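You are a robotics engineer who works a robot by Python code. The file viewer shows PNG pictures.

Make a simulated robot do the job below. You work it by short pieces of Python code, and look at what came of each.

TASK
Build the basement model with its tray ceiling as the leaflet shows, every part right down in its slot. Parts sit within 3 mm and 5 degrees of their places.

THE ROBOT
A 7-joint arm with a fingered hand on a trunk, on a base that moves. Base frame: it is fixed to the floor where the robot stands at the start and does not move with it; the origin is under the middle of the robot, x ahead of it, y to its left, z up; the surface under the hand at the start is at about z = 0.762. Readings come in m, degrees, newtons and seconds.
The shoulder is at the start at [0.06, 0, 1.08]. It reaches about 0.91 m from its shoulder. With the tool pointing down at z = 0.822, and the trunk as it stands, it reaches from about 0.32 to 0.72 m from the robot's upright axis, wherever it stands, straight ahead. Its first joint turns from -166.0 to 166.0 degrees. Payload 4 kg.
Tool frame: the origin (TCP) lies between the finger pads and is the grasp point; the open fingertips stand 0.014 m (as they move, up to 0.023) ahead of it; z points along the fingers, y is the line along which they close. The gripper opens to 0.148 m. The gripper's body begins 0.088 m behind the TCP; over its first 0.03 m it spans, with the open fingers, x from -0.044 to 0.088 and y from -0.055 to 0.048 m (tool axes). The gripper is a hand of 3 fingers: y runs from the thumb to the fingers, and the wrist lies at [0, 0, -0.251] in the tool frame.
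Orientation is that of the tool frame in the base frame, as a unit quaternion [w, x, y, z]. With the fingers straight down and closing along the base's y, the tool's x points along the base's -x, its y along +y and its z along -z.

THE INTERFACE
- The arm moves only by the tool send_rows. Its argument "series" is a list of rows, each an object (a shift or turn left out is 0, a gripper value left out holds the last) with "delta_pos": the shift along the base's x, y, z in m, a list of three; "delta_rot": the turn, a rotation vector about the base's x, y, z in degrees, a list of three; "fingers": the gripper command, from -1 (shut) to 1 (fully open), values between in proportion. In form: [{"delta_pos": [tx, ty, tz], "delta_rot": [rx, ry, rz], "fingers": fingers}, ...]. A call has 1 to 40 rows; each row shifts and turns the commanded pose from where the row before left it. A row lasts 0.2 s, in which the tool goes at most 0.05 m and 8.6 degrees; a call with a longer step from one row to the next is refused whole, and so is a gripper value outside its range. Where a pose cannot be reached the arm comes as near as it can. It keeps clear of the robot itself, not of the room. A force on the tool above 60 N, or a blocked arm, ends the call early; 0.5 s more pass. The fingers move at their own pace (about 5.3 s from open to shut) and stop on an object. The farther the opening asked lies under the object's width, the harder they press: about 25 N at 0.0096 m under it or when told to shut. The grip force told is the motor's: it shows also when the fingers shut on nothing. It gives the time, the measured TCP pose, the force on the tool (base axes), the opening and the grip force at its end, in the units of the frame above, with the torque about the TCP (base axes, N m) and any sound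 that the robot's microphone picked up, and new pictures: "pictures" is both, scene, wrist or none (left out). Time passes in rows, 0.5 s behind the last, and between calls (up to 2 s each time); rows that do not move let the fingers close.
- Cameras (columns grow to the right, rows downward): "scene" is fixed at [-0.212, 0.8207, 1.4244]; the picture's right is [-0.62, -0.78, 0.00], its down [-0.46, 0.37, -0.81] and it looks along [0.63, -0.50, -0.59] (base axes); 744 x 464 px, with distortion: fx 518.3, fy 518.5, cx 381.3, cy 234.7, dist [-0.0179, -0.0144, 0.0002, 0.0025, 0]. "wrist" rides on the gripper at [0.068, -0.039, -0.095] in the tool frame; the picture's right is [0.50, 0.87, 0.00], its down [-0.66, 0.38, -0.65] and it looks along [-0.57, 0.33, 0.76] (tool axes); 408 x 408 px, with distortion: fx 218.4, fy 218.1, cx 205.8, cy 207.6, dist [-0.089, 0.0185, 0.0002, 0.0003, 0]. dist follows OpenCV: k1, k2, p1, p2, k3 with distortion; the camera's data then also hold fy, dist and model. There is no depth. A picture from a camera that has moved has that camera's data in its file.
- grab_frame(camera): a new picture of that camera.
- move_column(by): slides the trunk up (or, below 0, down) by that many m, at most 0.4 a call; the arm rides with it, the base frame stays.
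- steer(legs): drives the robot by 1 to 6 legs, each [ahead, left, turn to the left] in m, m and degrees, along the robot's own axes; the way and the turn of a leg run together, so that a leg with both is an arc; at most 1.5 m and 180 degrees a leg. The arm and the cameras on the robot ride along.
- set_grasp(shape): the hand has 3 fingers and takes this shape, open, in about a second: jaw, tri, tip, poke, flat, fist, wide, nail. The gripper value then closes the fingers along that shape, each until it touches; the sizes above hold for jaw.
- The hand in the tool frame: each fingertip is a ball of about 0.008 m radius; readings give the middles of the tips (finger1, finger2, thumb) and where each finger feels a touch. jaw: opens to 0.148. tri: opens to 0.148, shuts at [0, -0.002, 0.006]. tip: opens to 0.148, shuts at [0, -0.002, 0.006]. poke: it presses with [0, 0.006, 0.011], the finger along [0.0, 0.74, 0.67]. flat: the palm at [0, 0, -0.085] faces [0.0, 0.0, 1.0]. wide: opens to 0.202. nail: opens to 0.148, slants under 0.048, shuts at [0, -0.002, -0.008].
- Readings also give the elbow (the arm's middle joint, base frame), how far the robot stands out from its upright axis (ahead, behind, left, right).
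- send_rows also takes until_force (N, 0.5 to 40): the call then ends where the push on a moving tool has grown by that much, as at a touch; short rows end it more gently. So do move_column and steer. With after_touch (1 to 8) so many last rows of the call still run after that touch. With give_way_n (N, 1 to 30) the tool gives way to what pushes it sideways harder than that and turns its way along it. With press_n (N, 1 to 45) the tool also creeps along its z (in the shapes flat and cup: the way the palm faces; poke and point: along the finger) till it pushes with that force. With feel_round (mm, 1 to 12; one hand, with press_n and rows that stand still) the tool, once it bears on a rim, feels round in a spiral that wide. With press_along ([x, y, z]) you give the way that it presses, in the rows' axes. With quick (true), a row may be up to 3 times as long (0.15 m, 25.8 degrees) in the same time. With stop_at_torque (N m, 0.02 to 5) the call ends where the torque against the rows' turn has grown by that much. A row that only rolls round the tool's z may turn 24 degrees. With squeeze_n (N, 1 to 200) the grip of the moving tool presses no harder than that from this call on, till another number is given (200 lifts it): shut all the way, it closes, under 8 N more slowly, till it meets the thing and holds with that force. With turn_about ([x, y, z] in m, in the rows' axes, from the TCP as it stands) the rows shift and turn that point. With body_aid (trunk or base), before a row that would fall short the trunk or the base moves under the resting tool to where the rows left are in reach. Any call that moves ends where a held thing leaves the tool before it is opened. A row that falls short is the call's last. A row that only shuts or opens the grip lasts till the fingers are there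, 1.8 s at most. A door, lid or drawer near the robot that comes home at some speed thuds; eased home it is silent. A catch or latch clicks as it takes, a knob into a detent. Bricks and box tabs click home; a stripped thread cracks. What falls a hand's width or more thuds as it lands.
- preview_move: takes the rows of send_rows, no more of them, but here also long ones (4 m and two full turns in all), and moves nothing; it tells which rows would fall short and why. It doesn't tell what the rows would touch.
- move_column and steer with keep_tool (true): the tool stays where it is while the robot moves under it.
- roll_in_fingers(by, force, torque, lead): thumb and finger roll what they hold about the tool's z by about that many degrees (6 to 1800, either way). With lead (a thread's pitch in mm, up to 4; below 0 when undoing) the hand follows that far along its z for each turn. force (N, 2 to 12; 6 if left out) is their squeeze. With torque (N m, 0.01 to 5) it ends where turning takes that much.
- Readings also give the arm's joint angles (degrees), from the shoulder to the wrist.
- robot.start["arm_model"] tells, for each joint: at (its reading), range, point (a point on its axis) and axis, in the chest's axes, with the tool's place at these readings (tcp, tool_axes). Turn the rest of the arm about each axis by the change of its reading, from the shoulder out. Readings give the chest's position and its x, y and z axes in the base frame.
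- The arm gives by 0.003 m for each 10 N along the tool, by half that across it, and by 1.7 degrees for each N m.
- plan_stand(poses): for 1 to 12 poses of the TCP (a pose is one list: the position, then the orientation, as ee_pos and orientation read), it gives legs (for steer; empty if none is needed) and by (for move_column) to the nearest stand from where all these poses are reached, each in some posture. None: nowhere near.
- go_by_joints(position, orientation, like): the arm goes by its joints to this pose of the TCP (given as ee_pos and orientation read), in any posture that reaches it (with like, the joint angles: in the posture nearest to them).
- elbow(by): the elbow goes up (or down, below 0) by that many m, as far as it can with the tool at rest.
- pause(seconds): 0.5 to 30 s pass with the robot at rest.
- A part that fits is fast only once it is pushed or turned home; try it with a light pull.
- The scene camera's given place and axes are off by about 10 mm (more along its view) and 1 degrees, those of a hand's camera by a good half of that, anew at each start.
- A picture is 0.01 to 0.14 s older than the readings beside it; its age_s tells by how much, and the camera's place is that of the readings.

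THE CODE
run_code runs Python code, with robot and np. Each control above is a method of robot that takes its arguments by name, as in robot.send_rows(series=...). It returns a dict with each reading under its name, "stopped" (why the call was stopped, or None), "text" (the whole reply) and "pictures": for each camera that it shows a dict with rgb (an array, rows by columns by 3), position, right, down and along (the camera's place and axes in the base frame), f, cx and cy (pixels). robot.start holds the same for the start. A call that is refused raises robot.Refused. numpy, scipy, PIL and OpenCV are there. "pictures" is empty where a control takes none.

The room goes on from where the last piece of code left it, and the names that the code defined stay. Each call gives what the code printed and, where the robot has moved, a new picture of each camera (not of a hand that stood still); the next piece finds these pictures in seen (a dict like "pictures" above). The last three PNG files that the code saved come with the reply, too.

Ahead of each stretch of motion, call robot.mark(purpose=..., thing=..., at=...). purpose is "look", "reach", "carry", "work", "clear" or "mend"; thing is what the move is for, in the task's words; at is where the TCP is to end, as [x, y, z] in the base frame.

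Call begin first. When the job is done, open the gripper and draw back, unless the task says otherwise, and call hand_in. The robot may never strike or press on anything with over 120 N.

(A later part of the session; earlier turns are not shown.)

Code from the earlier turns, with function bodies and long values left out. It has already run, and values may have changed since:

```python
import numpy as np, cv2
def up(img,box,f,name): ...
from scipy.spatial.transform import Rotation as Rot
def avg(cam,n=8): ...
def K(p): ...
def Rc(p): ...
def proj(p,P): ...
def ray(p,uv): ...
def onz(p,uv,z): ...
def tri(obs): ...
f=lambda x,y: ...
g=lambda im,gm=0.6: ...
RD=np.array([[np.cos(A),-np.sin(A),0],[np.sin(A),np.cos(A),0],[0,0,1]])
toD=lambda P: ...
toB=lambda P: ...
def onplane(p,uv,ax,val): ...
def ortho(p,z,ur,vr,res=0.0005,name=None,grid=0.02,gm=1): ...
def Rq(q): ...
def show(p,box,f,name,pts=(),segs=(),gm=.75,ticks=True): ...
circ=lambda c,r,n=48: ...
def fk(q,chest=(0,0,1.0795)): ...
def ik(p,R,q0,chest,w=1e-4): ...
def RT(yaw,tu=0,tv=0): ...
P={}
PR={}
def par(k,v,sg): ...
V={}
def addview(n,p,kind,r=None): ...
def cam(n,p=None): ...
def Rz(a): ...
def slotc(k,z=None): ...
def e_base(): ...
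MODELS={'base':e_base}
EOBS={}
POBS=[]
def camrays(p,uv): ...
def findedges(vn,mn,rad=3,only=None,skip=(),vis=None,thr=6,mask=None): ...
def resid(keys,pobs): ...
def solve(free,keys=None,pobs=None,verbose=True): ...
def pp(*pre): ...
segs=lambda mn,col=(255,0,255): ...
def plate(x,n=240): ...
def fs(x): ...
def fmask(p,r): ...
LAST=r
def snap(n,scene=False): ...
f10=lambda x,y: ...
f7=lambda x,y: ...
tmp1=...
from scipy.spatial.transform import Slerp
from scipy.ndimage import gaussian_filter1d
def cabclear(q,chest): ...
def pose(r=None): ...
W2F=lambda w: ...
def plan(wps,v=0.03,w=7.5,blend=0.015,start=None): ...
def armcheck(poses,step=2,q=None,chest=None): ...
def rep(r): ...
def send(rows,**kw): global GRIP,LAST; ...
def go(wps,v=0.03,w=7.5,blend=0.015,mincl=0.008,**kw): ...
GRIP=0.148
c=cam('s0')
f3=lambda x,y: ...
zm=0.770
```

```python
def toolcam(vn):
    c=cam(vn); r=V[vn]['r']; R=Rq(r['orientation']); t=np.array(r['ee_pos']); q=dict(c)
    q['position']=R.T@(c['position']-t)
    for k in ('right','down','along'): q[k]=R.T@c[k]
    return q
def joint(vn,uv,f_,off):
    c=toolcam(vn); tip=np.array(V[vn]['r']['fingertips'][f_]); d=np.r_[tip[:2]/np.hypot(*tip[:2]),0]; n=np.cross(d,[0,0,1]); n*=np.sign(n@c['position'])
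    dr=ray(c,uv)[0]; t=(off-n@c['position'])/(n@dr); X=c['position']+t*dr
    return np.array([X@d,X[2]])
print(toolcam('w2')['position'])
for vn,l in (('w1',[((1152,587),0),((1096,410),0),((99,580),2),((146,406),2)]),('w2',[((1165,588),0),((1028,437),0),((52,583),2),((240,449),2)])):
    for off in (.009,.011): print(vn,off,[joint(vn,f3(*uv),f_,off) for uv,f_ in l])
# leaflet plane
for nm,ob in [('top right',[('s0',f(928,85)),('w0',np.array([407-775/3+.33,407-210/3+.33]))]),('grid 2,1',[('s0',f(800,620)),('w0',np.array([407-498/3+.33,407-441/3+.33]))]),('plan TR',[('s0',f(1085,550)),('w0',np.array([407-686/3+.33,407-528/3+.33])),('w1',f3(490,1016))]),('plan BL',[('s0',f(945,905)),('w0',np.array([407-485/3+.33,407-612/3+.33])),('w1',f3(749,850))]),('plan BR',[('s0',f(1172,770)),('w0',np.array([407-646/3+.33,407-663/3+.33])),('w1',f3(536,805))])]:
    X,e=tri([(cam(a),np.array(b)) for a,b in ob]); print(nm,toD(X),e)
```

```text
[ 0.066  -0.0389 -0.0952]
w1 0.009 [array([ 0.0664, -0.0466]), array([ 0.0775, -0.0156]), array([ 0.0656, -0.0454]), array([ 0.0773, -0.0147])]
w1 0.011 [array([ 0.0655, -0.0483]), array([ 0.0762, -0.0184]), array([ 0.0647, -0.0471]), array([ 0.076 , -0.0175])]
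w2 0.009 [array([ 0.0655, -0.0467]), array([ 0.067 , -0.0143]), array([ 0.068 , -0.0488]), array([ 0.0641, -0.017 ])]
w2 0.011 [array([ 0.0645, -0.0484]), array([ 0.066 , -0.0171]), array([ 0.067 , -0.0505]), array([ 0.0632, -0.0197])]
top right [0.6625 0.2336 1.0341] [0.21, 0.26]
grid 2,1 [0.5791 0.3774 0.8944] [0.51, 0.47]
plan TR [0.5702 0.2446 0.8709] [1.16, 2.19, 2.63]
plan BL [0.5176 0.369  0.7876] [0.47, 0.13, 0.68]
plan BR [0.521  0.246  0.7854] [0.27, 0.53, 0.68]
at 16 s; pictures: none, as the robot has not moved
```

```python
from scipy.optimize import brentq
OBJ={}
def addobj(n,u,v,a,dims,boxes,z=0,sg=.01):
    par(n+'.u',u,sg);par(n+'.v',v,sg);par(n+'.a',np.radians(a),.15);par(n+'.z',z,1e-6);par(n+'.rx',0,1e-6);par(n+'.ry',0,1e-6)
    for k,x in dims.items(): par(n+'.'+k,*(x if isinstance(x,tuple) else (x,.003)))
    OBJ[n]=dict(dims=list(dims),boxes=boxes); MODELS[n]=lambda n=n:objedges(n)
class D_: pass
def objpose(n): return np.array([P[n+'.u'],P[n+'.v'],P['mat.z']+P[n+'.z']]),Rz(P[n+'.a'])@Rot.from_rotvec([P[n+'.rx'],P[n+'.ry'],0]).as_matrix()
def setpose(n,t,R):
    a=np.arctan2(R[1,0]-R[0,1],R[0,0]+R[1,1]); rv=Rot.from_matrix(Rz(-a)@R).as_rotvec()
    for k,x in zip(('u','v','z','a','rx','ry'),(t[0],t[1],t[2]-P['mat.z'],a,rv[0],rv[1])): P[n+'.'+k]=float(x); PR[n+'.'+k]=(float(x),PR[n+'.'+k][1])
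def objboxes(n):
    d=D_(); d.__dict__.update({k:P[n+'.'+k] for k in OBJ[n]['dims']}); return np.array(OBJ[n]['boxes'](d),float)
def objedges(n):
    t,R=objpose(n); E={}
    for i,b in enumerate(objboxes(n)):
        C={(a,c,e):t+R@[b[a],b[2+c],b[4+e]] for a in (0,1) for c in (0,1) for e in (0,1)}
        for a in (0,1):
            for c in (0,1):
                E['%d.x%dy%d'%(i,a,c)]=(C[a,c,0],C[a,c,1]); E['%d.z%dx%d'%(i,a,c)]=(C[c,0,a],C[c,1,a]); E['%d.z%dy%d'%(i,a,c)]=(C[0,c,a],C[1,c,a])
    return E
def allboxes(skip=()):
    return [(n,)+objpose(n)+(b,) for n in OBJ if n not in skip for b in objboxes(n)]
def visfn(skip=()):
    B=allboxes(skip)
    def vis(o,X):
        ok=np.ones(len(X),bool)
        for n,t,R,b in B:
            oo=(o-t)@R; d=(X-t)@R-oo; d[abs(d)<1e-9]=1e-9
            t0=(b[0::2]+2e-4-oo)/d; t1=(b[1::2]-2e-4-oo)/d
            lo=np.minimum(t0,t1).max(1); hi=np.maximum(t0,t1).min(1)
            ok&=~((lo<hi)&(lo<1)&(hi>0))
        return ok
    return vis
P['mat.z']=0.7705; PR['mat.z']=(0.768,0.006)
wall=lambda d:[(-d.t/2,d.t/2,-d.l/2,d.l/2,0,d.h),(-d.t/2,d.t/2,d.ty-d.tl/2,d.ty+d.tl/2,d.h,d.h+d.th)]
addobj('teal',.560,.086,.5,dict(t=(.008,.0005),l=.174,h=.118,ty=.011,tl=.018,th=.015),wall)
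addobj('yel',.613,.088,.5,dict(t=(.008,.0005),l=.174,h=.118,ty=.011,tl=.018,th=.015),wall)
addobj('gray',.668,.093,.5,dict(t=(.008,.0005),l=.228,h=.118,n=(.095,.001),nw=(.012,.002),nh=.059),lambda d:[(-d.t/2,d.t/2,-d.n+d.nw/2,d.n-d.nw/2,0,d.h),(-d.t/2,d.t/2,d.n+d.nw/2,d.l/2,0,d.h),(-d.t/2,d.t/2,-d.l/2,-d.n-d.nw/2,0,d.h),(-d.t/2,d.t/2,d.n-d.nw/2,d.n+d.nw/2,0,d.nh),(-d.t/2,d.t/2,-d.n-d.nw/2,-d.n+d.nw/2,0,d.nh)])
box=lambda d:[(-d.x/2,d.x/2,-d.y/2,d.y/2,0,d.h)]
addobj('table',.573,-.059,-23,dict(x=(.038,.001),y=(.022,.001),h=.028),box)
addobj('fire',.640,.020,.5,dict(x=(.020,.001),y=(.098,.001),h=(.104,.006)),box)
addobj('tv',.587,.124,.5,dict(x=(.018,.001),y=(.068,.001),h=(.05,.01),t=(.008,.003),H=(.1,.006),y2=(.068,.004),o=(0,.002)),lambda d:[(-d.x/2,d.x/2,-d.y/2,d.y/2,0,d.h),(-d.x/2+d.o,-d.x/2+d.o+d.t,-d.y2/2,d.y2/2,d.h,d.H)])
addobj('sofa',.653,-.093,120,dict(x=(.036,.001),y=(.082,.001),h=(.028,.006),t=(.010,.003),H=(.048,.006),aw=(.008,.003),ah=(.036,.005),ax=(.012,.005)),lambda d:[(-d.x/2,d.x/2,-d.y/2,d.y/2,0,d.h),(-d.x/2,-d.x/2+d.t,-d.y/2,d.y/2,d.h,d.H),(-d.x/2+d.t,d.ax,d.y/2-d.aw,d.y/2,d.h,d.ah),(-d.x/2+d.t,d.ax,-d.y/2,-d.y/2+d.aw,d.h,d.ah)])
addobj('tray',.454,-.093,1.5,dict(x=.148,y=.118,h=.010,t=(.003,.002),bx=.14,by=.016,H=(.028,.005)),lambda d:[(-d.x/2,d.x/2,-d.y/2,d.y/2,d.h-d.t,d.h),(-d.bx/2,d.bx/2,-d.by/2,d.by/2,d.h,d.H)])
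addobj('post',.358,-.143,0,dict(x=(.01,.0003),y=(.01,.0003),h=(.118,.005)),box)
addobj('hold',.358,-.143,0,dict(x=.028,y=.028,h=.018),box)
addobj('rails',.560,.088,.5,dict(l=.245,g=(.012,.002),t=(.006,.002),h=(.011,.003),p=(.054,.002)),lambda d:[(k*d.p+min(sg*d.g/2,sg*(d.g/2+d.t)),k*d.p+max(sg*d.g/2,sg*(d.g/2+d.t)),-d.l/2,d.l/2,0,d.h) for k in range(3) for sg in (-1,1)])
addobj('room',0,0,0,{},lambda d:[(.715,.9,-.3,.9,-.1,1),(.42,.9,-.3,-.18,-.1,1),(.415,.9,-.3,.9,.452,1),(.26,.9,-.3,.9,-.1,0),(.26,.9,.69,.9,-.1,1)])
addobj('leaf',.511,.234,0,{},lambda d:[(0,.004,0,.44,0,.305)]); P['leaf.ry']=np.radians(29.8)
addobj('plate',P['base.u'],P['base.v'],np.degrees(P['base.a']),{},lambda d:[(-.1,.1,-.125,.125,0,P['base.z']-P['mat.z'])])
_fc={}
def fingerpts(r,z=0.006):
    key=(round(r,4),round(z,4))
    if key not in _fc:
        L=np.array([.053,.032,.023]); b=np.array([.035,-.090]); tg=np.array([r,z])-b
        ch=lambda a0,k:np.cumsum(L[:,None]*np.c_[np.sin([a0,a0-k,a0-1.25*k]),np.cos([a0,a0-k,a0-1.25*k])],0)
        k=brentq(lambda k:np.linalg.norm(ch(0,k)[-1])-min(np.linalg.norm(tg),.1079),0,2); e=ch(0,k)[-1]
        J=np.vstack([b,b+ch(np.arctan2(*tg)-np.arctan2(*e),k)])
        _fc[key]=np.vstack([np.c_[np.linspace(J[i],J[i+1],n),np.linspace(ra,rb,n)] for i,n,ra,rb in ((0,7,.013,.0115),(1,6,.0115,.010),(2,5,.010,.008))])
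    return _fc[key]
FD=np.array([[np.cos(a),np.sin(a)] for a in np.radians([30,150,270])])
BODY=np.array([(x,y,z,.004) for x in np.linspace(-.04,.04,9) for y in np.linspace(-.044,.044,9) for z in (-.09,-.11,-.132) if z==-.09 or abs(x)>.039 or abs(y)>.043]+[(0,0,z,.035) for z in (-.16,-.19,-.22)]+[(0,0,-.251,.042),(.072,-.041,-.103,.018),(.055,-.032,-.105,.008)])
def handsph(p,R,rs):
    rs=np.broadcast_to(rs,3); S=[BODY]; lab=['body']*(len(BODY)-2)+['cam']*2
    for i in range(3):
        F=fingerpts(rs[i]); S.append(np.c_[F[:,:1]*FD[i],F[:,1:]]); lab+=[('f1','f2','th')[i]]*len(F)
    S=np.vstack(S); return p+S[:,:3]@R.T,S[:,3],lab
def sdf(X,t,R,b):
    q=abs((X-t)@R-(b[0::2]+b[1::2])/2)-(b[1::2]-b[0::2])/2
    return np.linalg.norm(np.maximum(q,0),axis=1)+np.minimum(q.max(1),0)
def clear(p,R,rs,skip=(),B=None,held=None):
    X,r,lab=handsph(np.array(p),R,rs); out={}
    if held is not None:
        H=p+held@R.T; X=np.vstack([X,H]); r=np.r_[r,np.zeros(len(H))]; lab=lab+['held']*len(H)
    for n,t,Ro,b in (B or allboxes(skip)):
        d=sdf(X,t,Ro,b)-r; i=d.argmin()
        if d[i]<out.get(n,(9,))[0]: out[n]=(d[i],lab[i])
    return out
fmt=lambda o,lim=.02:' '.join('%s:%s %.1f'%(n,l,d*1000) for n,(d,l) in sorted(o.items(),key=lambda x:x[1][0]) if d<lim)
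def fit(objs,views,rads=(2,1.5,1.2),free=None,extra=(),**kw):
    for rad in rads:
        vis=visfn()
        for o in objs:
            for v in views: findedges(v,o,rad,vis=vis,**kw)
        solve(list(free or objs)+list(extra),[(v,o) for o in objs for v in views],[],verbose=rad==rads[-1])
fit(['teal','yel','gray'],['s1','w0','w1','w2'])
fit(['table','tray'],['s0','w2','w0'],(3,2,1.2))
pp('teal','yel','gray','table','tray')
allsegs=lambda l:sum([segs(n) for n in l],[])
def vsegs(vn,l,col=(255,0,255)):
    vis=visfn(); o=toD(cam(vn)['position']); out=[]
    for n in l:
        for a,b in MODELS[n]().values():
            X=np.linspace(a,b,21); ok=vis(o,(X[1:]+X[:-1])/2); i=0
            while i<20:
                if ok[i]:
                    j=i
                    while j<20 and ok[j]: j+=1
                    out.append((toB(X[i]),toB(X[j]),col)); i=j
                else: i+=1
    return out
LL=['teal','yel','gray','table','tray','sofa','fire','tv','rails','post','hold']
show(cam('s0'),(320,120,550,240),7,'a.png',(),vsegs('s0',LL),gm=.6)
show(cam('w2'),(0,0,280,360),4,'b.png',(),vsegs('w2',LL),gm=.6);
```

```text
n 632 median px 0.19444664758368274
n 343 median px 0.1738191317687746
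teal.u 560.0±0.2; teal.v 87.3±0.1; teal.a 6.7±2.1; teal.z 0.0±0.0; teal.rx 0.0±0.0; teal.ry 0.0±0.0; teal.t 9.2±0.2; teal.l 175.5±0.2; teal.h 118.7±0.2; teal.ty 7.5±0.2; teal.tl 19.1±0.3; teal.th 13.6±0.2; yel.u 614.9±0.3; yel.v 88.2±0.2; yel.a 16.2±3.3; yel.z 0.0±0.0; yel.rx 0.0±0.0; yel.ry 0.0±0.0; yel.t 8.8±0.2; yel.l 174.6±0.3; yel.h 118.7±0.2; yel.ty 8.4±0.3; yel.tl 18.2±0.5; yel.th 13.9±0.2; gray.u 668.5±0.4; gray.v 92.1±0.2; gray.a 9.5±3.1; gray.z 0.0±0.0; gray.rx 0.0±0.0; gray.ry 0.0±0.0; gray.t 8.9±0.3; gray.l 227.9±0.6; gray.h 118.8±0.2; gray.n 93.8±0.2; gray.nw 11.6±0.3; gray.nh 58.7±0.4; table.u 574.2±0.5; table.v -60.7±0.3; table.a -327.4±16.5; table.z 0.0±0.0; table.rx 0.0±0.0; table.ry 0.0±0.0; table.x 37.3±0.7; table.y 24.3±0.4; table.h 26.5±0.6; tray.u 455.6±0.1; tray.v -93.6±0.1; tray.a 33.8±1.1; tray.z 0.0±0.0; tray.rx 0.0±0.0; tray.ry 0.0±0.0; tray.x 150.0±0.2; tray.y 119.6±0.2; tray.h 9.0±0.2; tray.t 0.9±0.3; tray.bx 139.6±0.4; tray.by 15.4±0.1; tray.H 29.1±0.2
at 16 s; pictures: a.png, b.png
```

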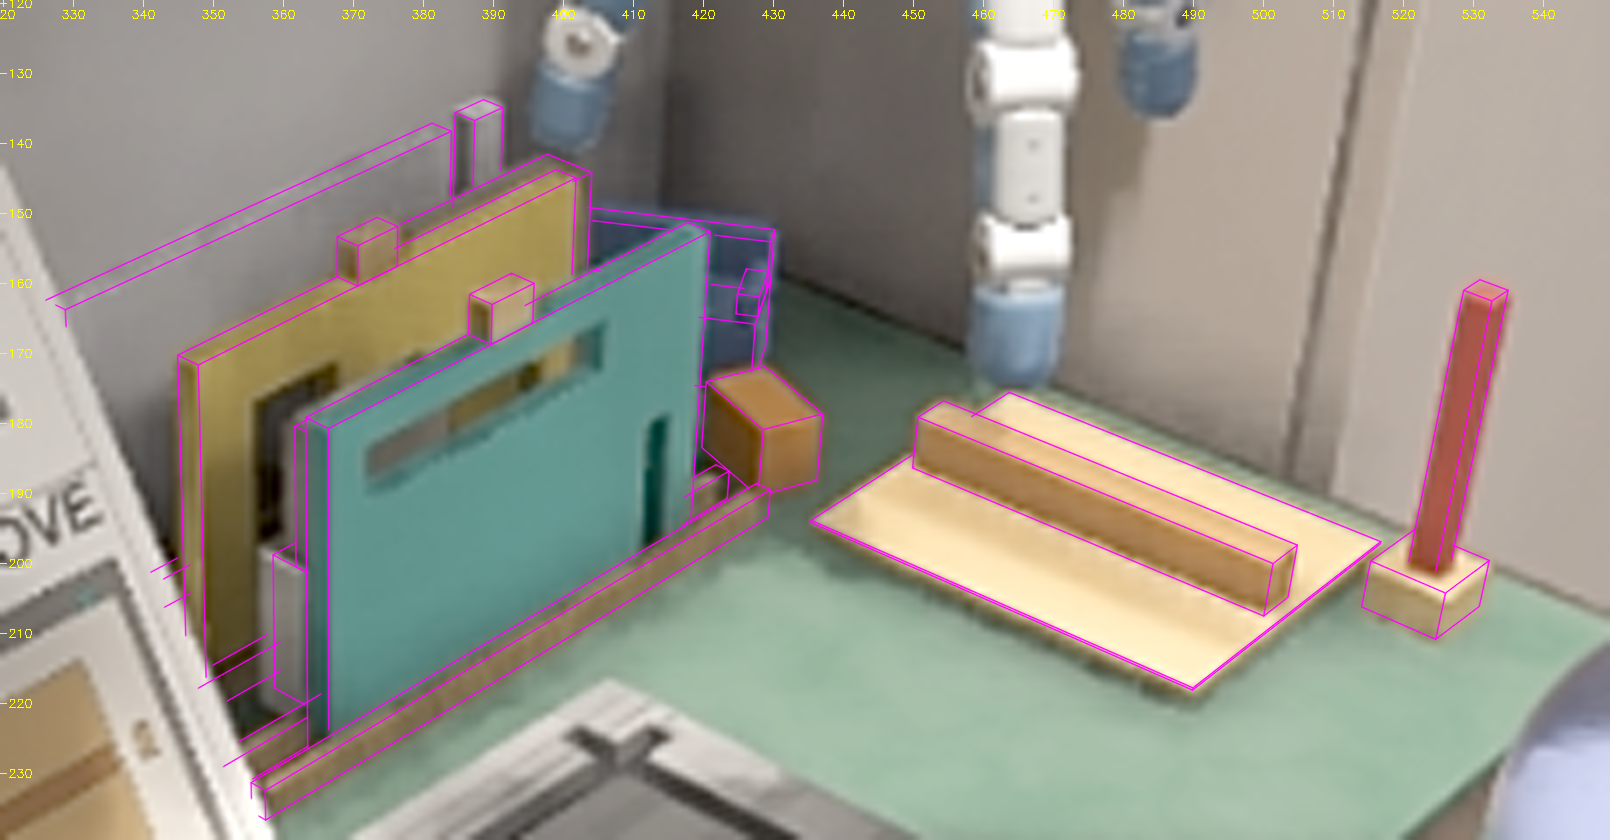

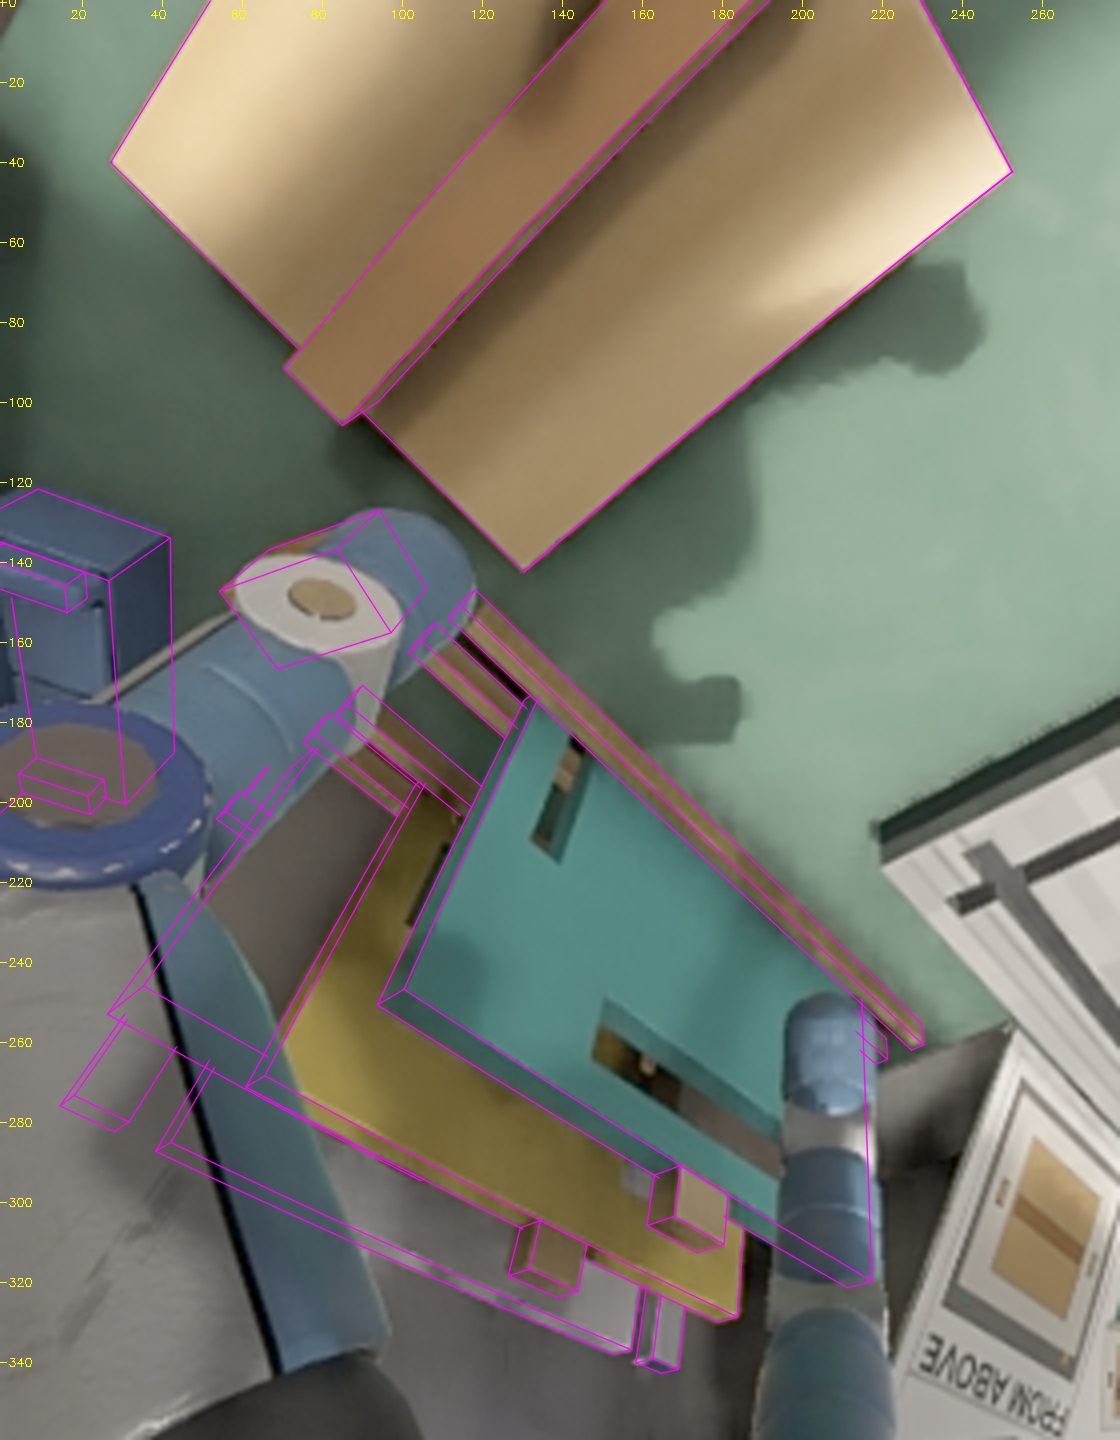

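```python
t,Ro=objpose('table'); ta=-21
for nm,dy,off in (('end f1',30,-.005),('end f2',-90+240,-.005),('end th',-90,-.005),('far f2',-30,.005),('far th',90,.005),('side',0,0),('side2',60,0)):
    for tu,tv in ((0,0),(10,0),(8,6)):
        p=t+Rz(np.radians(ta))@[off,0,0.027]
        print(nm,ta+dy,tu,tv,fmt(clear(p,RT(ta+dy,tu,tv),.031,skip=('table',))))
rows,poses=plan([((0.555,-0.066,0.86),RT(9,8,0),0.048)]); armcheck(poses)
for p,R,wd in poses: print(np.round(p,3),fmt(clear(p,R,wd/2+.008+.004)))
```

```text
end f1 9 0 0 fire:f2 4.8 rails:f2 6.7 tray:f1 8.6 yel:body 10.0 teal:body 10.9 room:f1 13.0
end f1 9 10 0 tray:f1 5.9 rails:f1 7.7 teal:body 7.9 room:f1 8.1 fire:f2 12.7 yel:f2 12.8
end f1 9 8 6 tray:f1 7.6 rails:f1 8.2 room:f1 10.2 fire:f2 11.3 yel:f2 17.3 teal:body 18.2
end f2 129 0 0 teal:body 4.1 fire:th 4.8 rails:th 6.7 tray:f2 8.6 yel:th 12.1 room:f1 13.0
end f2 129 10 0 teal:body -4.4 tray:f2 5.9 rails:f2 7.7 room:f2 8.1 fire:th 12.7 yel:th 12.8
end f2 129 8 6 teal:body 6.3 tray:f2 7.6 rails:f2 8.2 room:f2 10.2 fire:th 11.3 yel:th 17.3
end th -111 0 0 teal:cam -6.7 fire:f1 4.8 rails:f1 6.7 tray:th 8.6 yel:f1 12.1 room:f1 13.0
end th -111 10 0 teal:cam 0.1 tray:th 5.9 rails:th 7.7 room:th 8.1 fire:f1 12.7 yel:f1 12.8
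end th -111 8 6 teal:cam 3.4 tray:th 7.6 rails:th 8.2 room:th 10.2 fire:f1 11.3 yel:f1 17.3
far f2 -51 0 0 teal:f1 -4.4 rails:f1 2.0 sofa:f2 5.8 tray:th 11.7 room:f1 13.0 yel:body 17.6 fire:body 17.7
far f2 -51 10 0 teal:f1 -6.2 rails:f1 1.5 tray:th 7.0 room:th 8.9 sofa:f2 9.7
far f2 -51 8 6 teal:f1 -1.5 rails:f1 4.7 tray:th 6.5 sofa:f2 7.6 room:th 7.7
far th 69 0 0 teal:f2 -4.4 rails:f2 2.0 sofa:th 5.8 tray:f1 11.7 fire:body 12.5 room:f1 13.0
far th 69 10 0 teal:f2 -6.2 rails:f2 1.5 tray:f1 7.0 room:f1 8.9 sofa:th 9.7
far th 69 8 6 teal:f2 -1.5 rails:f2 4.7 tray:f1 6.5 room:cam 7.3 sofa:th 7.6
side -21 0 0 teal:body 1.8 rails:f1 2.2 fire:body 10.2 room:f1 13.0
side -21 10 0 rails:f1 -0.9 teal:body 7.9 room:f1 9.7 fire:f2 12.4 tray:f1 18.7
side -21 8 6 rails:f1 2.0 room:th 8.5 teal:body 15.1 fire:f2 16.6
side2 39 0 0 sofa:th 2.7 teal:body 4.5 yel:f2 7.4 rails:f2 7.8 tray:f1 9.8 room:f1 13.0
side2 39 10 0 teal:body -3.2 sofa:th 6.3 tray:f1 6.6 room:f1 7.8 rails:f2 9.8 yel:f2 14.5
side2 39 8 6 sofa:th 3.2 tray:f1 5.9 teal:body 7.1 room:f1 8.3 rails:f2 11.4 yel:f2 15.3
rows 10 cabinet clearance mm [14 18 22 26 28 28] ik err 0.0 q [  -1.   26.   -0.   85.    1.   61. -107.]
[ 0.454 -0.004  0.903] 
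[ 0.464 -0.011  0.899] 
[ 0.477 -0.018  0.894] 
[ 0.489 -0.026  0.888] teal:f2 19.9
[ 0.502 -0.034  0.883] teal:f2 7.1
[ 0.515 -0.041  0.877] teal:f2 -5.3
[ 0.527 -0.049  0.872] teal:f2 1.2
[ 0.54  -0.057  0.866] teal:f2 14.0
[ 0.55  -0.063  0.862] 
[ 0.555 -0.066  0.86 ]
at 16 s; pictures: none, as the robot has not moved
```

```python
def pathclear(poses,skip=(),held=None,rs=None,extra=0.003,lim=.02):
    B=allboxes(skip); out={}
    for i in range(len(poses)):
        p,R,wd=poses[i]; p0,R0,w0=poses[i-1] if i else pose()+(GRIP,)
        if i==0 and np.linalg.norm(p-p0)>.06: p0,R0,w0=p,R,wd
        for a in (.25,.5,.75,1):
            o=clear(p0+(p-p0)*a,Slerp([0,1],Rot.from_matrix([R0,R]))(a).as_matrix(),rs if rs is not None else (w0+(wd-w0)*a)/2+.008+extra,B=B,held=held)
            for n,(d,l) in o.items():
                if d<out.get(n,(9,))[0]: out[n]=(d,'%s@%d'%(l,i))
    print('clear:',fmt(out,lim)); return min(d for d,l in out.values())
wps=[((0.505,-0.062,0.885),RT(14,4,3),0.07),((0.563,-0.064,0.845),RT(9,6,5),0.048)]
rows,poses=plan(wps)
if pathclear(poses,extra=.006)>0.005:
    go(wps); snap('w3')
    show(cam('w3'),(0,0,408,408),3,'b.png',(),vsegs('w3',LL),gm=.6);
```

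```text
clear: teal:f2@6 13.7 fire:f2@9 18.0
rows 10 cabinet clearance mm [13 15 18 28 35 35] ik err 0.0 q [   1.   30.   -0.   81.    7.   64. -111.]
t 18.1 stop: None | pos [563.7 -62.4 843. ] yaw 9.3 zaxis [ 0.099   0.0807 -0.9918] F [-0.5 -0.5 -0.3] T [ 0.01  0.04 -0.03] w 0.0462 grip 0.0
   tips [[23.8, 13.6, 5.2], [-23.3, 13.6, 5.0], [-0.6, -30.2, 4.9]] q [-8.5, 30.5, -13.8, 80.9, 14.0, 65.2, -115.6] chest z 0.9 cab 35
    ["joints allow a turn about the tool's z of: [320.0, -70.0]"]
at 18 s; pictures: scene, wrist, b.png
```

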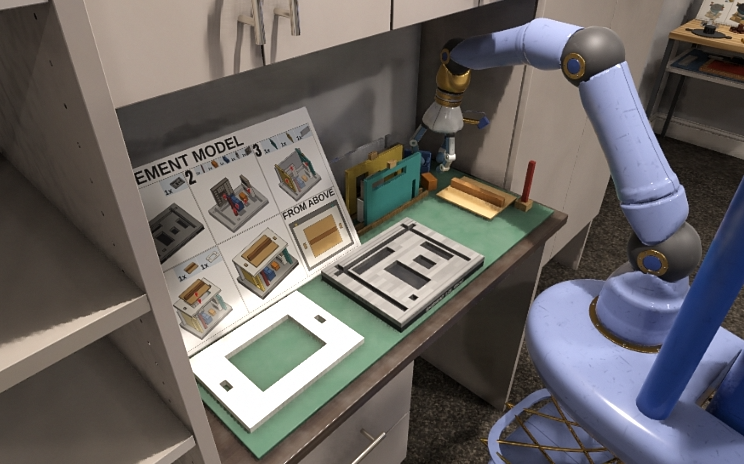

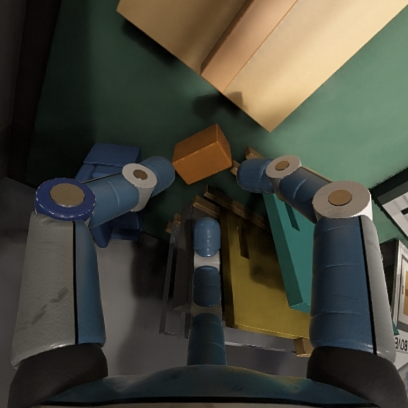

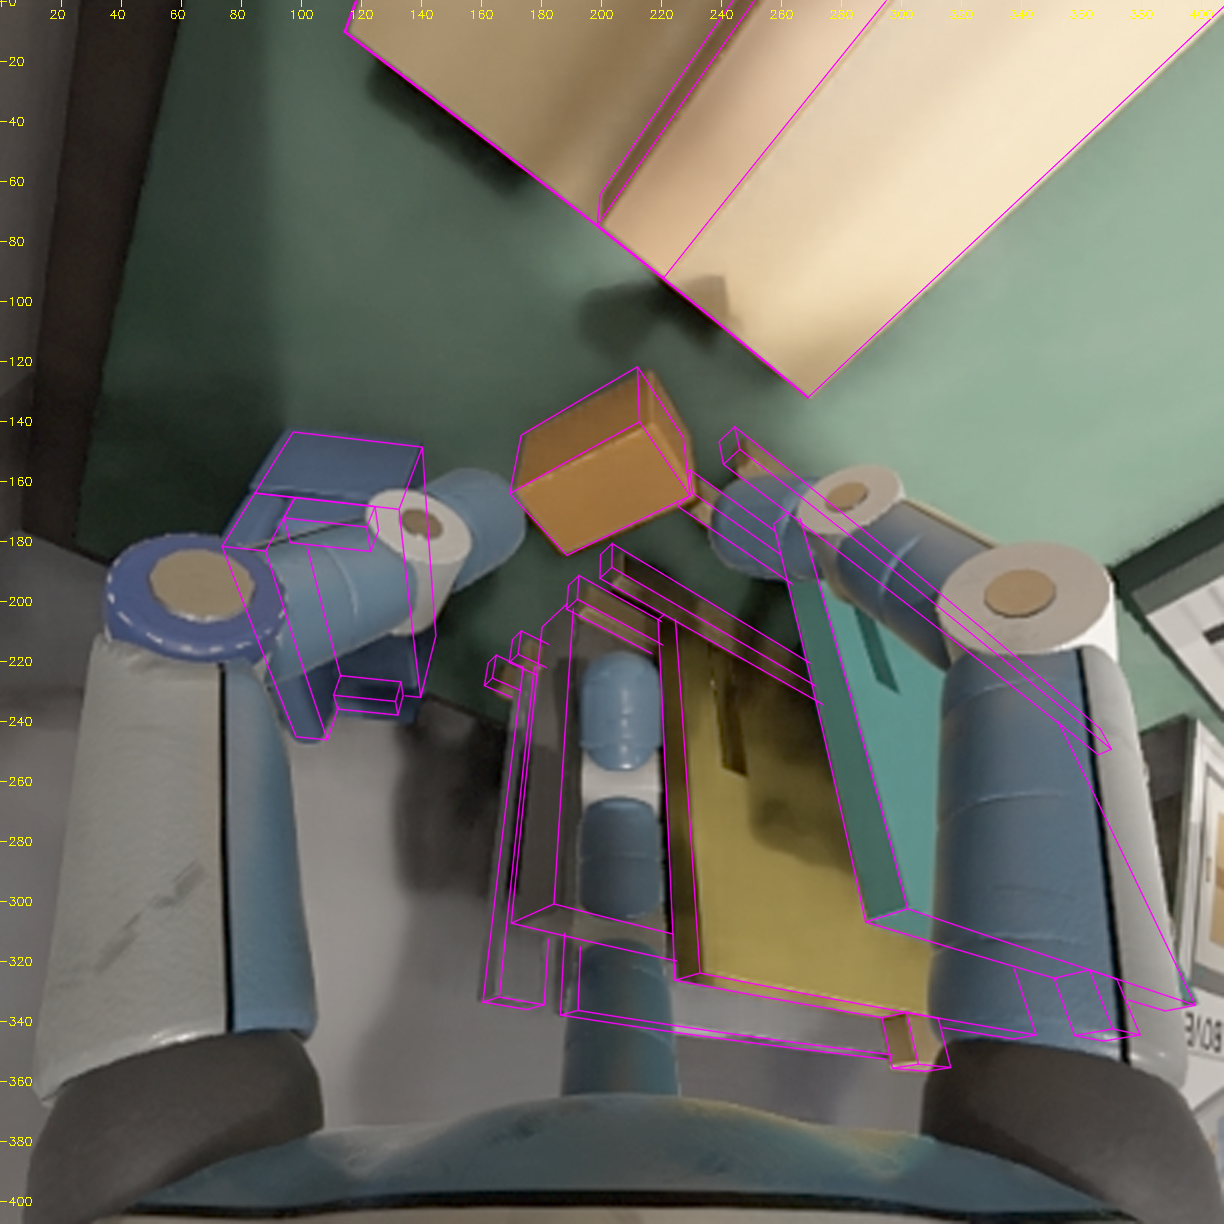

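```python
def fmask(p,r):
    c=cam('W',p); R=Rq(r['orientation']); t=np.array(r['ee_pos']); m=np.zeros((408,408),np.uint8)
    for tip in r['fingertips']:
        rr=np.hypot(*tip[:2]); d=np.array(tip[:2])/rr
        for a,z,rad in fingerpts(rr,tip[2]):
            X=t+R@np.r_[a*d,z]; cc=(X-c['position'])@Rc(c).T
            if cc[2]<.005 or np.hypot(*cc[:2])>2*cc[2]: continue
            uv=proj(c,X)[0]; cv2.circle(m,(int(uv[0]),int(uv[1])),int(218*rad/cc[2]+2),1,-1)
    m[360:]=1
    return m
for v in ('w0','w1','w2','w3'): V[v]['mask']=fmask(V[v]['p'],V[v]['r'])
for k in ('teal.t','yel.t','gray.t','table.x','table.y','fire.x','sofa.x','sofa.y'): PR[k]=(P[k],.002)
P['table.x']=.039; P['table.u']-=.001
fit(['table'],['s0','w3'],(3,2,1.2))
fit(['teal','yel','gray'],['s1','w0','w1','w2','w3'],(1.5,1.2)); fit(['tray'],['s0','w0','w2','w3'],(2,1.2))
fit(['sofa','fire'],['s0','w2','w3'],(2,1.5,1.2))
WV=['w0','w1','w2','w3']
solve(['S','W','base','mat','table','teal','yel','gray','tray','sofa']+WV)
pp('S','W','mat','base.u','base.v','base.a','base.z','base.out','base.table','table','w3'); pp('teal','yel','gray','sofa','fire')
c=dict(cam('w3')); im=c['rgb'].copy(); im[V['w3']['mask']>0]=im[V['w3']['mask']>0]//2+np.uint8([60,0,0]); c['rgb']=im
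show(c,(0,100,408,380),3,'a.png',(),vsegs('w3',['table','sofa','fire']),gm=.6)
show(cam('w3'),(60,110,260,260),7,'b.png',(),vsegs('w3',['table']),gm=.6);
```

```text
n 79 median px 0.1705508181325442
n 785 median px 0.21875630201585852
n 374 median px 0.17498140579458826
n 214 median px 0.2280608828841705
n 2329 median px 0.1273313319896745
S.rx 2.6±1.2; S.tx 4.4±1.9; W.rx 2.5±1.1; W.tx -0.5±0.6; S.ry 12.3±1.6; S.ty -3.6±1.3; W.ry 0.2±1.5; W.ty 0.4±0.9; S.rz -9.3±1.4; S.tz 11.8±2.0; W.rz -4.5±1.6; W.tz -0.5±1.0; mat.z 770.6±1.1; base.u 401.4±0.7; base.v 229.6±0.5; base.a 11.9±1.9; base.z 792.5±1.1; base.out.u 0.0±0.0; base.out.v 0.0±0.0; base.out.du 200.1±0.4; base.out.dv 250.4±0.4; base.table.u -25.0±0.2; base.table.v -30.3±0.2; base.table.du 40.9±0.3; base.table.dv 24.7±0.2; table.u 574.0±0.6; table.v -59.1±0.3; table.a -380.7±6.0; table.z 0.0±0.0; table.rx 0.0±0.0; table.ry 0.0±0.0; table.x 39.3±0.2; table.y 24.0±0.2; table.h 26.1±0.3; w3.tx -0.2±0.4; w3.rx 0.1±1.1; w3.ty -0.2±0.4; w3.ry 0.6±1.1; w3.tz 0.2±0.4; w3.rz -0.2±1.0
teal.u 560.7±0.5; teal.v 88.1±0.3; teal.a 9.0±2.6; teal.z 0.0±0.0; teal.rx 0.0±0.0; teal.ry 0.0±0.0; teal.t 9.4±0.1; teal.l 175.4±0.3; teal.h 118.3±0.3; teal.ty 7.4±0.2; teal.tl 18.9±0.3; teal.th 13.7±0.2; yel.u 615.7±0.5; yel.v 89.0±0.3; yel.a 14.5±2.9; yel.z 0.0±0.0; yel.rx 0.0±0.0; yel.ry 0.0±0.0; yel.t 9.2±0.2; yel.l 174.5±0.3; yel.h 118.2±0.3; yel.ty 7.4±0.2; yel.tl 18.8±0.4; yel.th 13.8±0.2; gray.u 669.8±0.5; gray.v 92.1±0.4; gray.a 14.5±3.1; gray.z 0.0±0.0; gray.rx 0.0±0.0; gray.ry 0.0±0.0; gray.t 9.7±0.3; gray.l 229.8±0.5; gray.h 118.0±0.3; gray.n 94.8±0.2; gray.nw 11.6±0.2; gray.nh 58.1±0.5; fire.u 638.4±0.9; fire.v 20.4±0.6; fire.a 1.6±13.0; fire.z 0.0±0.0; fire.rx 0.0±0.0; fire.ry 0.0±0.0; fire.x 19.6±0.6; fire.y 98.5±0.6; fire.h 105.8±0.4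; sofa.u 652.8±0.6; sofa.v -92.9±0.4; sofa.a 2109.0±3.0; sofa.z 0.0±0.0; sofa.rx 0.0±0.0; sofa.ry 0.0±0.0; sofa.x 37.1±0.2; sofa.y 83.5±0.5; sofa.h 30.0±0.2; sofa.t 9.6±0.2; sofa.H 49.6±0.3; sofa.aw 7.2±0.3; sofa.ah 37.9±0.3; sofa.ax 16.2±0.2
at 18 s; pictures: a.png, b.png
```

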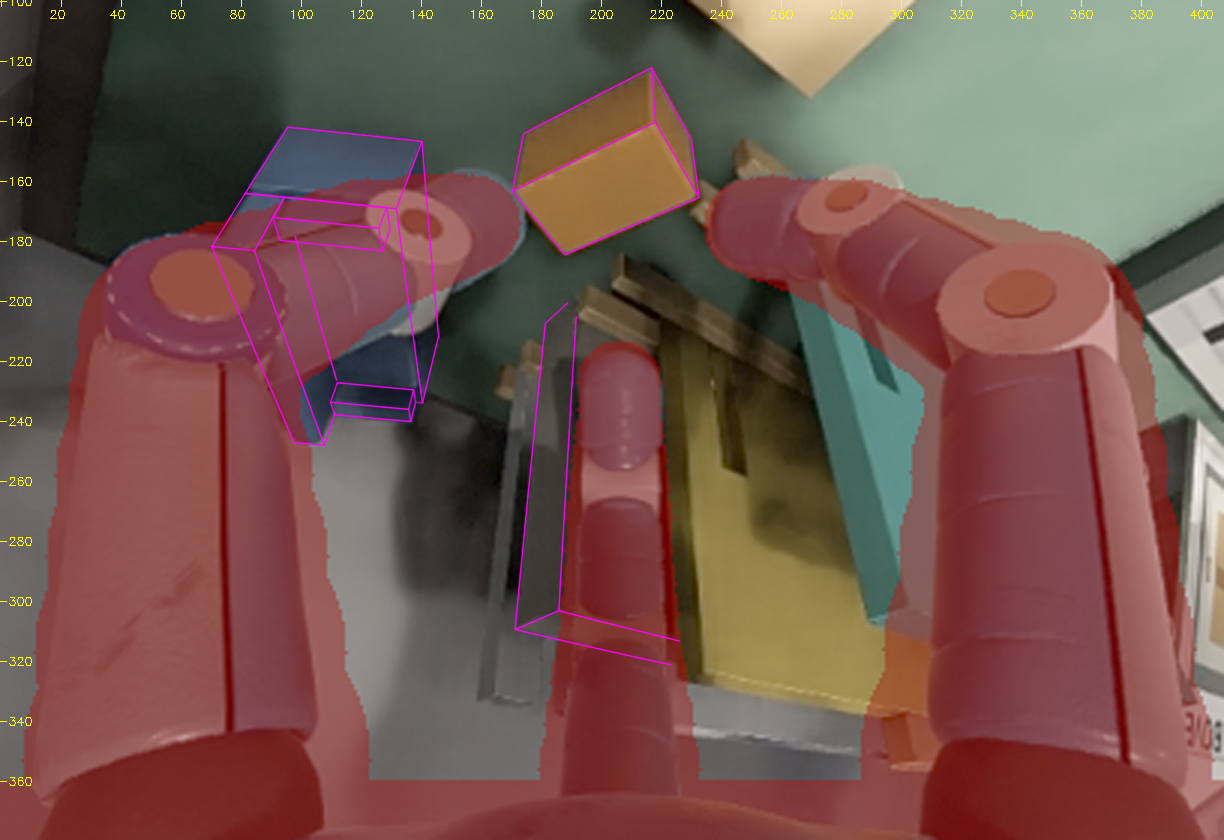

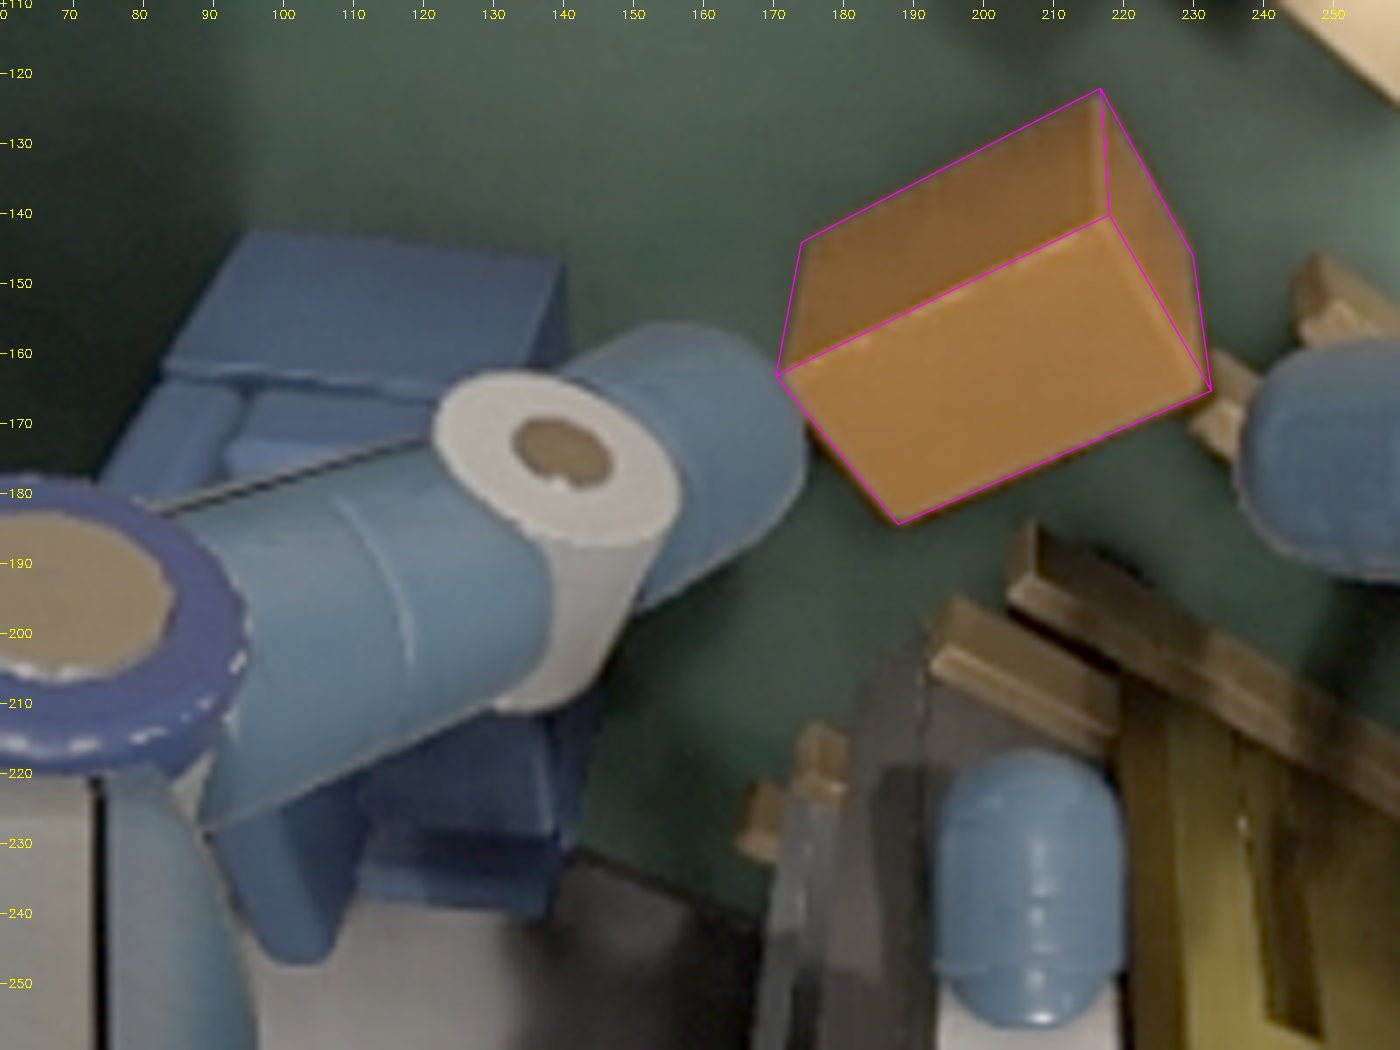

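```python
t,Ro=objpose('table'); ta=np.degrees(P['table.a'])
Rg=RT(ta+30,3,2); pg=t+Ro@[-.0045,0.0005,P['table.h']-.007]-Rg[:,2]*.005
rows,poses=plan([(pg,Rg)],v=.012); pathclear(poses,rs=[.0274,.027,.0302]); print(pg,ta+30)
go([(pg,Rg)],v=.012,until_force=6)
snap('w4'); show(cam('w4'),(100,100,320,280),5,'b.png',(),vsegs('w4',['table']),gm=.6);
```

```text
clear: table:f2@5 3.0 rails:f1@6 6.3 fire:f2@6 6.3 tray:f1@6 8.7 room:f1@6 9.1 teal:body@6 12.0 yel:f2@6 14.8
[ 0.5698 -0.0571  0.7947] 8.18467527334316
rows 7 cabinet clearance mm [39 45 49 50] ik err 0.0 q [  -1.   35.   -0.   81.    3.   61. -106.]
t 20.5 stop: None | pos [569.8 -58.8 793.9] yaw 8.2 zaxis [ 0.0579  0.048  -0.9972] F [ 0.3 -0.1  0.4] T [-0.01 -0.01 -0.02] w 0.0474 grip 0.0
   tips [[27.9, 16.4, 5.7], [-26.9, 16.2, 5.6], [0.0, -31.4, 6.1]] q [-9.9, 35.4, -13.6, 81.5, 12.5, 61.5, -112.9] chest z 0.9 cab 50
    ["joints allow a turn about the tool's z of: [310.0, -100.0]"]
at 21 s; pictures: scene, wrist, b.png
```

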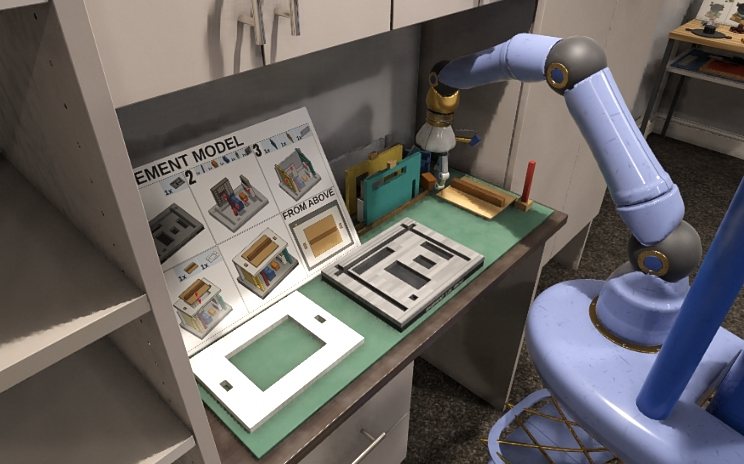

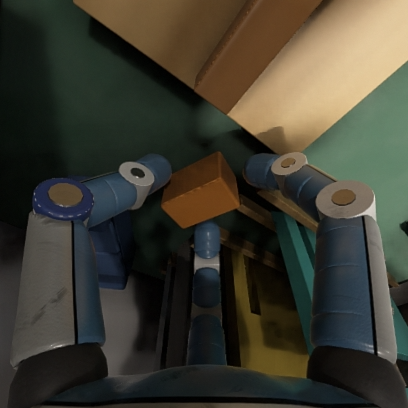

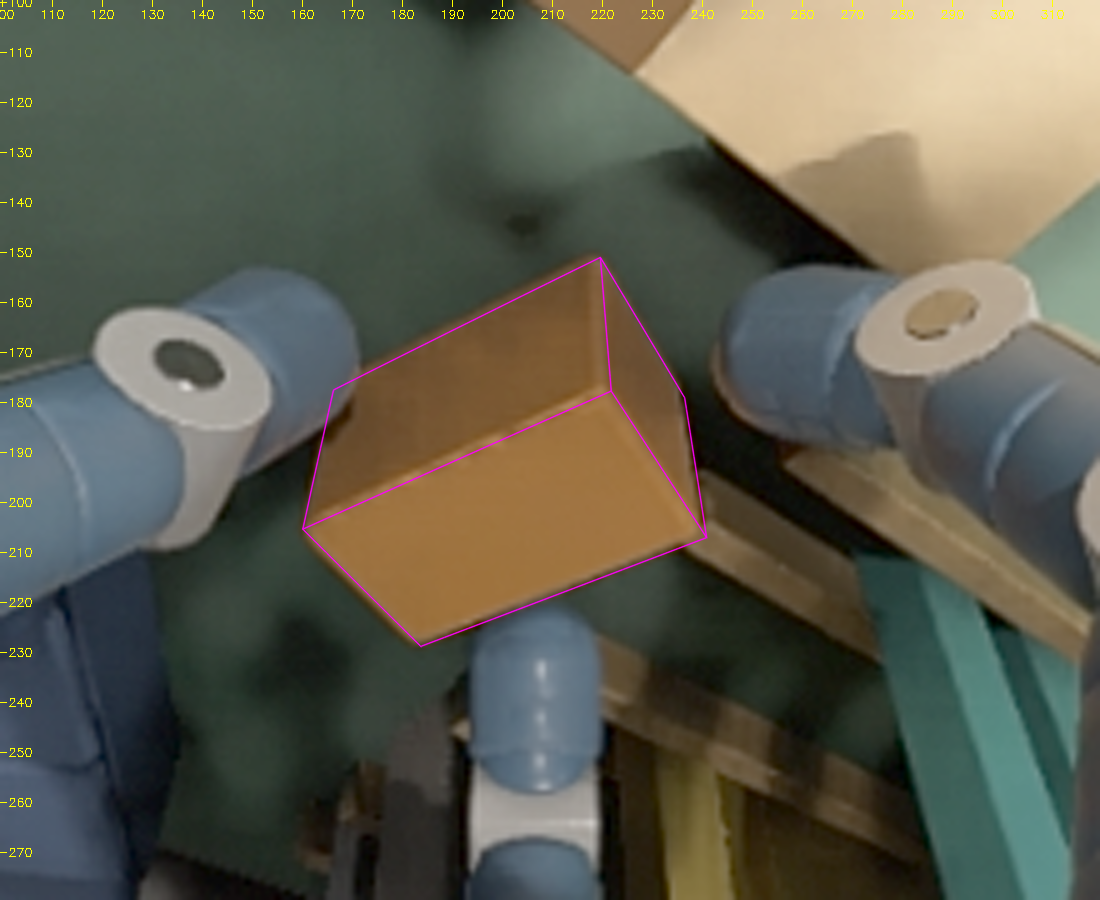

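```python
print(robot.grab_frame(camera='wrist')['text']); print([toolcam(v)['position'] for v in ('w1','w2','w3','w4')])
send([{'fingers':-1},{},{}],squeeze_n=10)
snap('w5'); show(cam('w5'),(100,100,320,280),5,'b.png',(),vsegs('w5',['table']),gm=.6);
```

```text
taken
[array([ 0.0668, -0.0387, -0.0955]), array([ 0.0647, -0.0384, -0.0952]), array([ 0.0659, -0.0388, -0.0954]), array([ 0.0667, -0.038 , -0.0973])]
t 22.5 stop: None | pos [569.8 -58.7 794.2] yaw 8.3 zaxis [ 0.0599  0.0481 -0.997 ] F [-0.8  0.6 -0.1] T [ 0.03 -0.   -0.01] w 0.0251 grip 6.7
   tips [[11.8, 7.6, 3.6], [-17.0, 11.4, 5.1], [0.5, -18.9, 5.8]] q [-9.9, 35.3, -13.6, 81.5, 12.5, 61.5, -112.9] chest z 0.9 cab 50
    ['mean force: [-0.01, -0.09, 0.18]', 'touch: [[0.0058, 0.0044, 0.0045], [-0.0142, 0.0059, 0.0046], [-0.0035, -0.0147, 0.006]]', "joints allow a turn about the tool's z of: [310.0, -100.0]"]
at 23 s; pictures: scene, wrist, b.png
```

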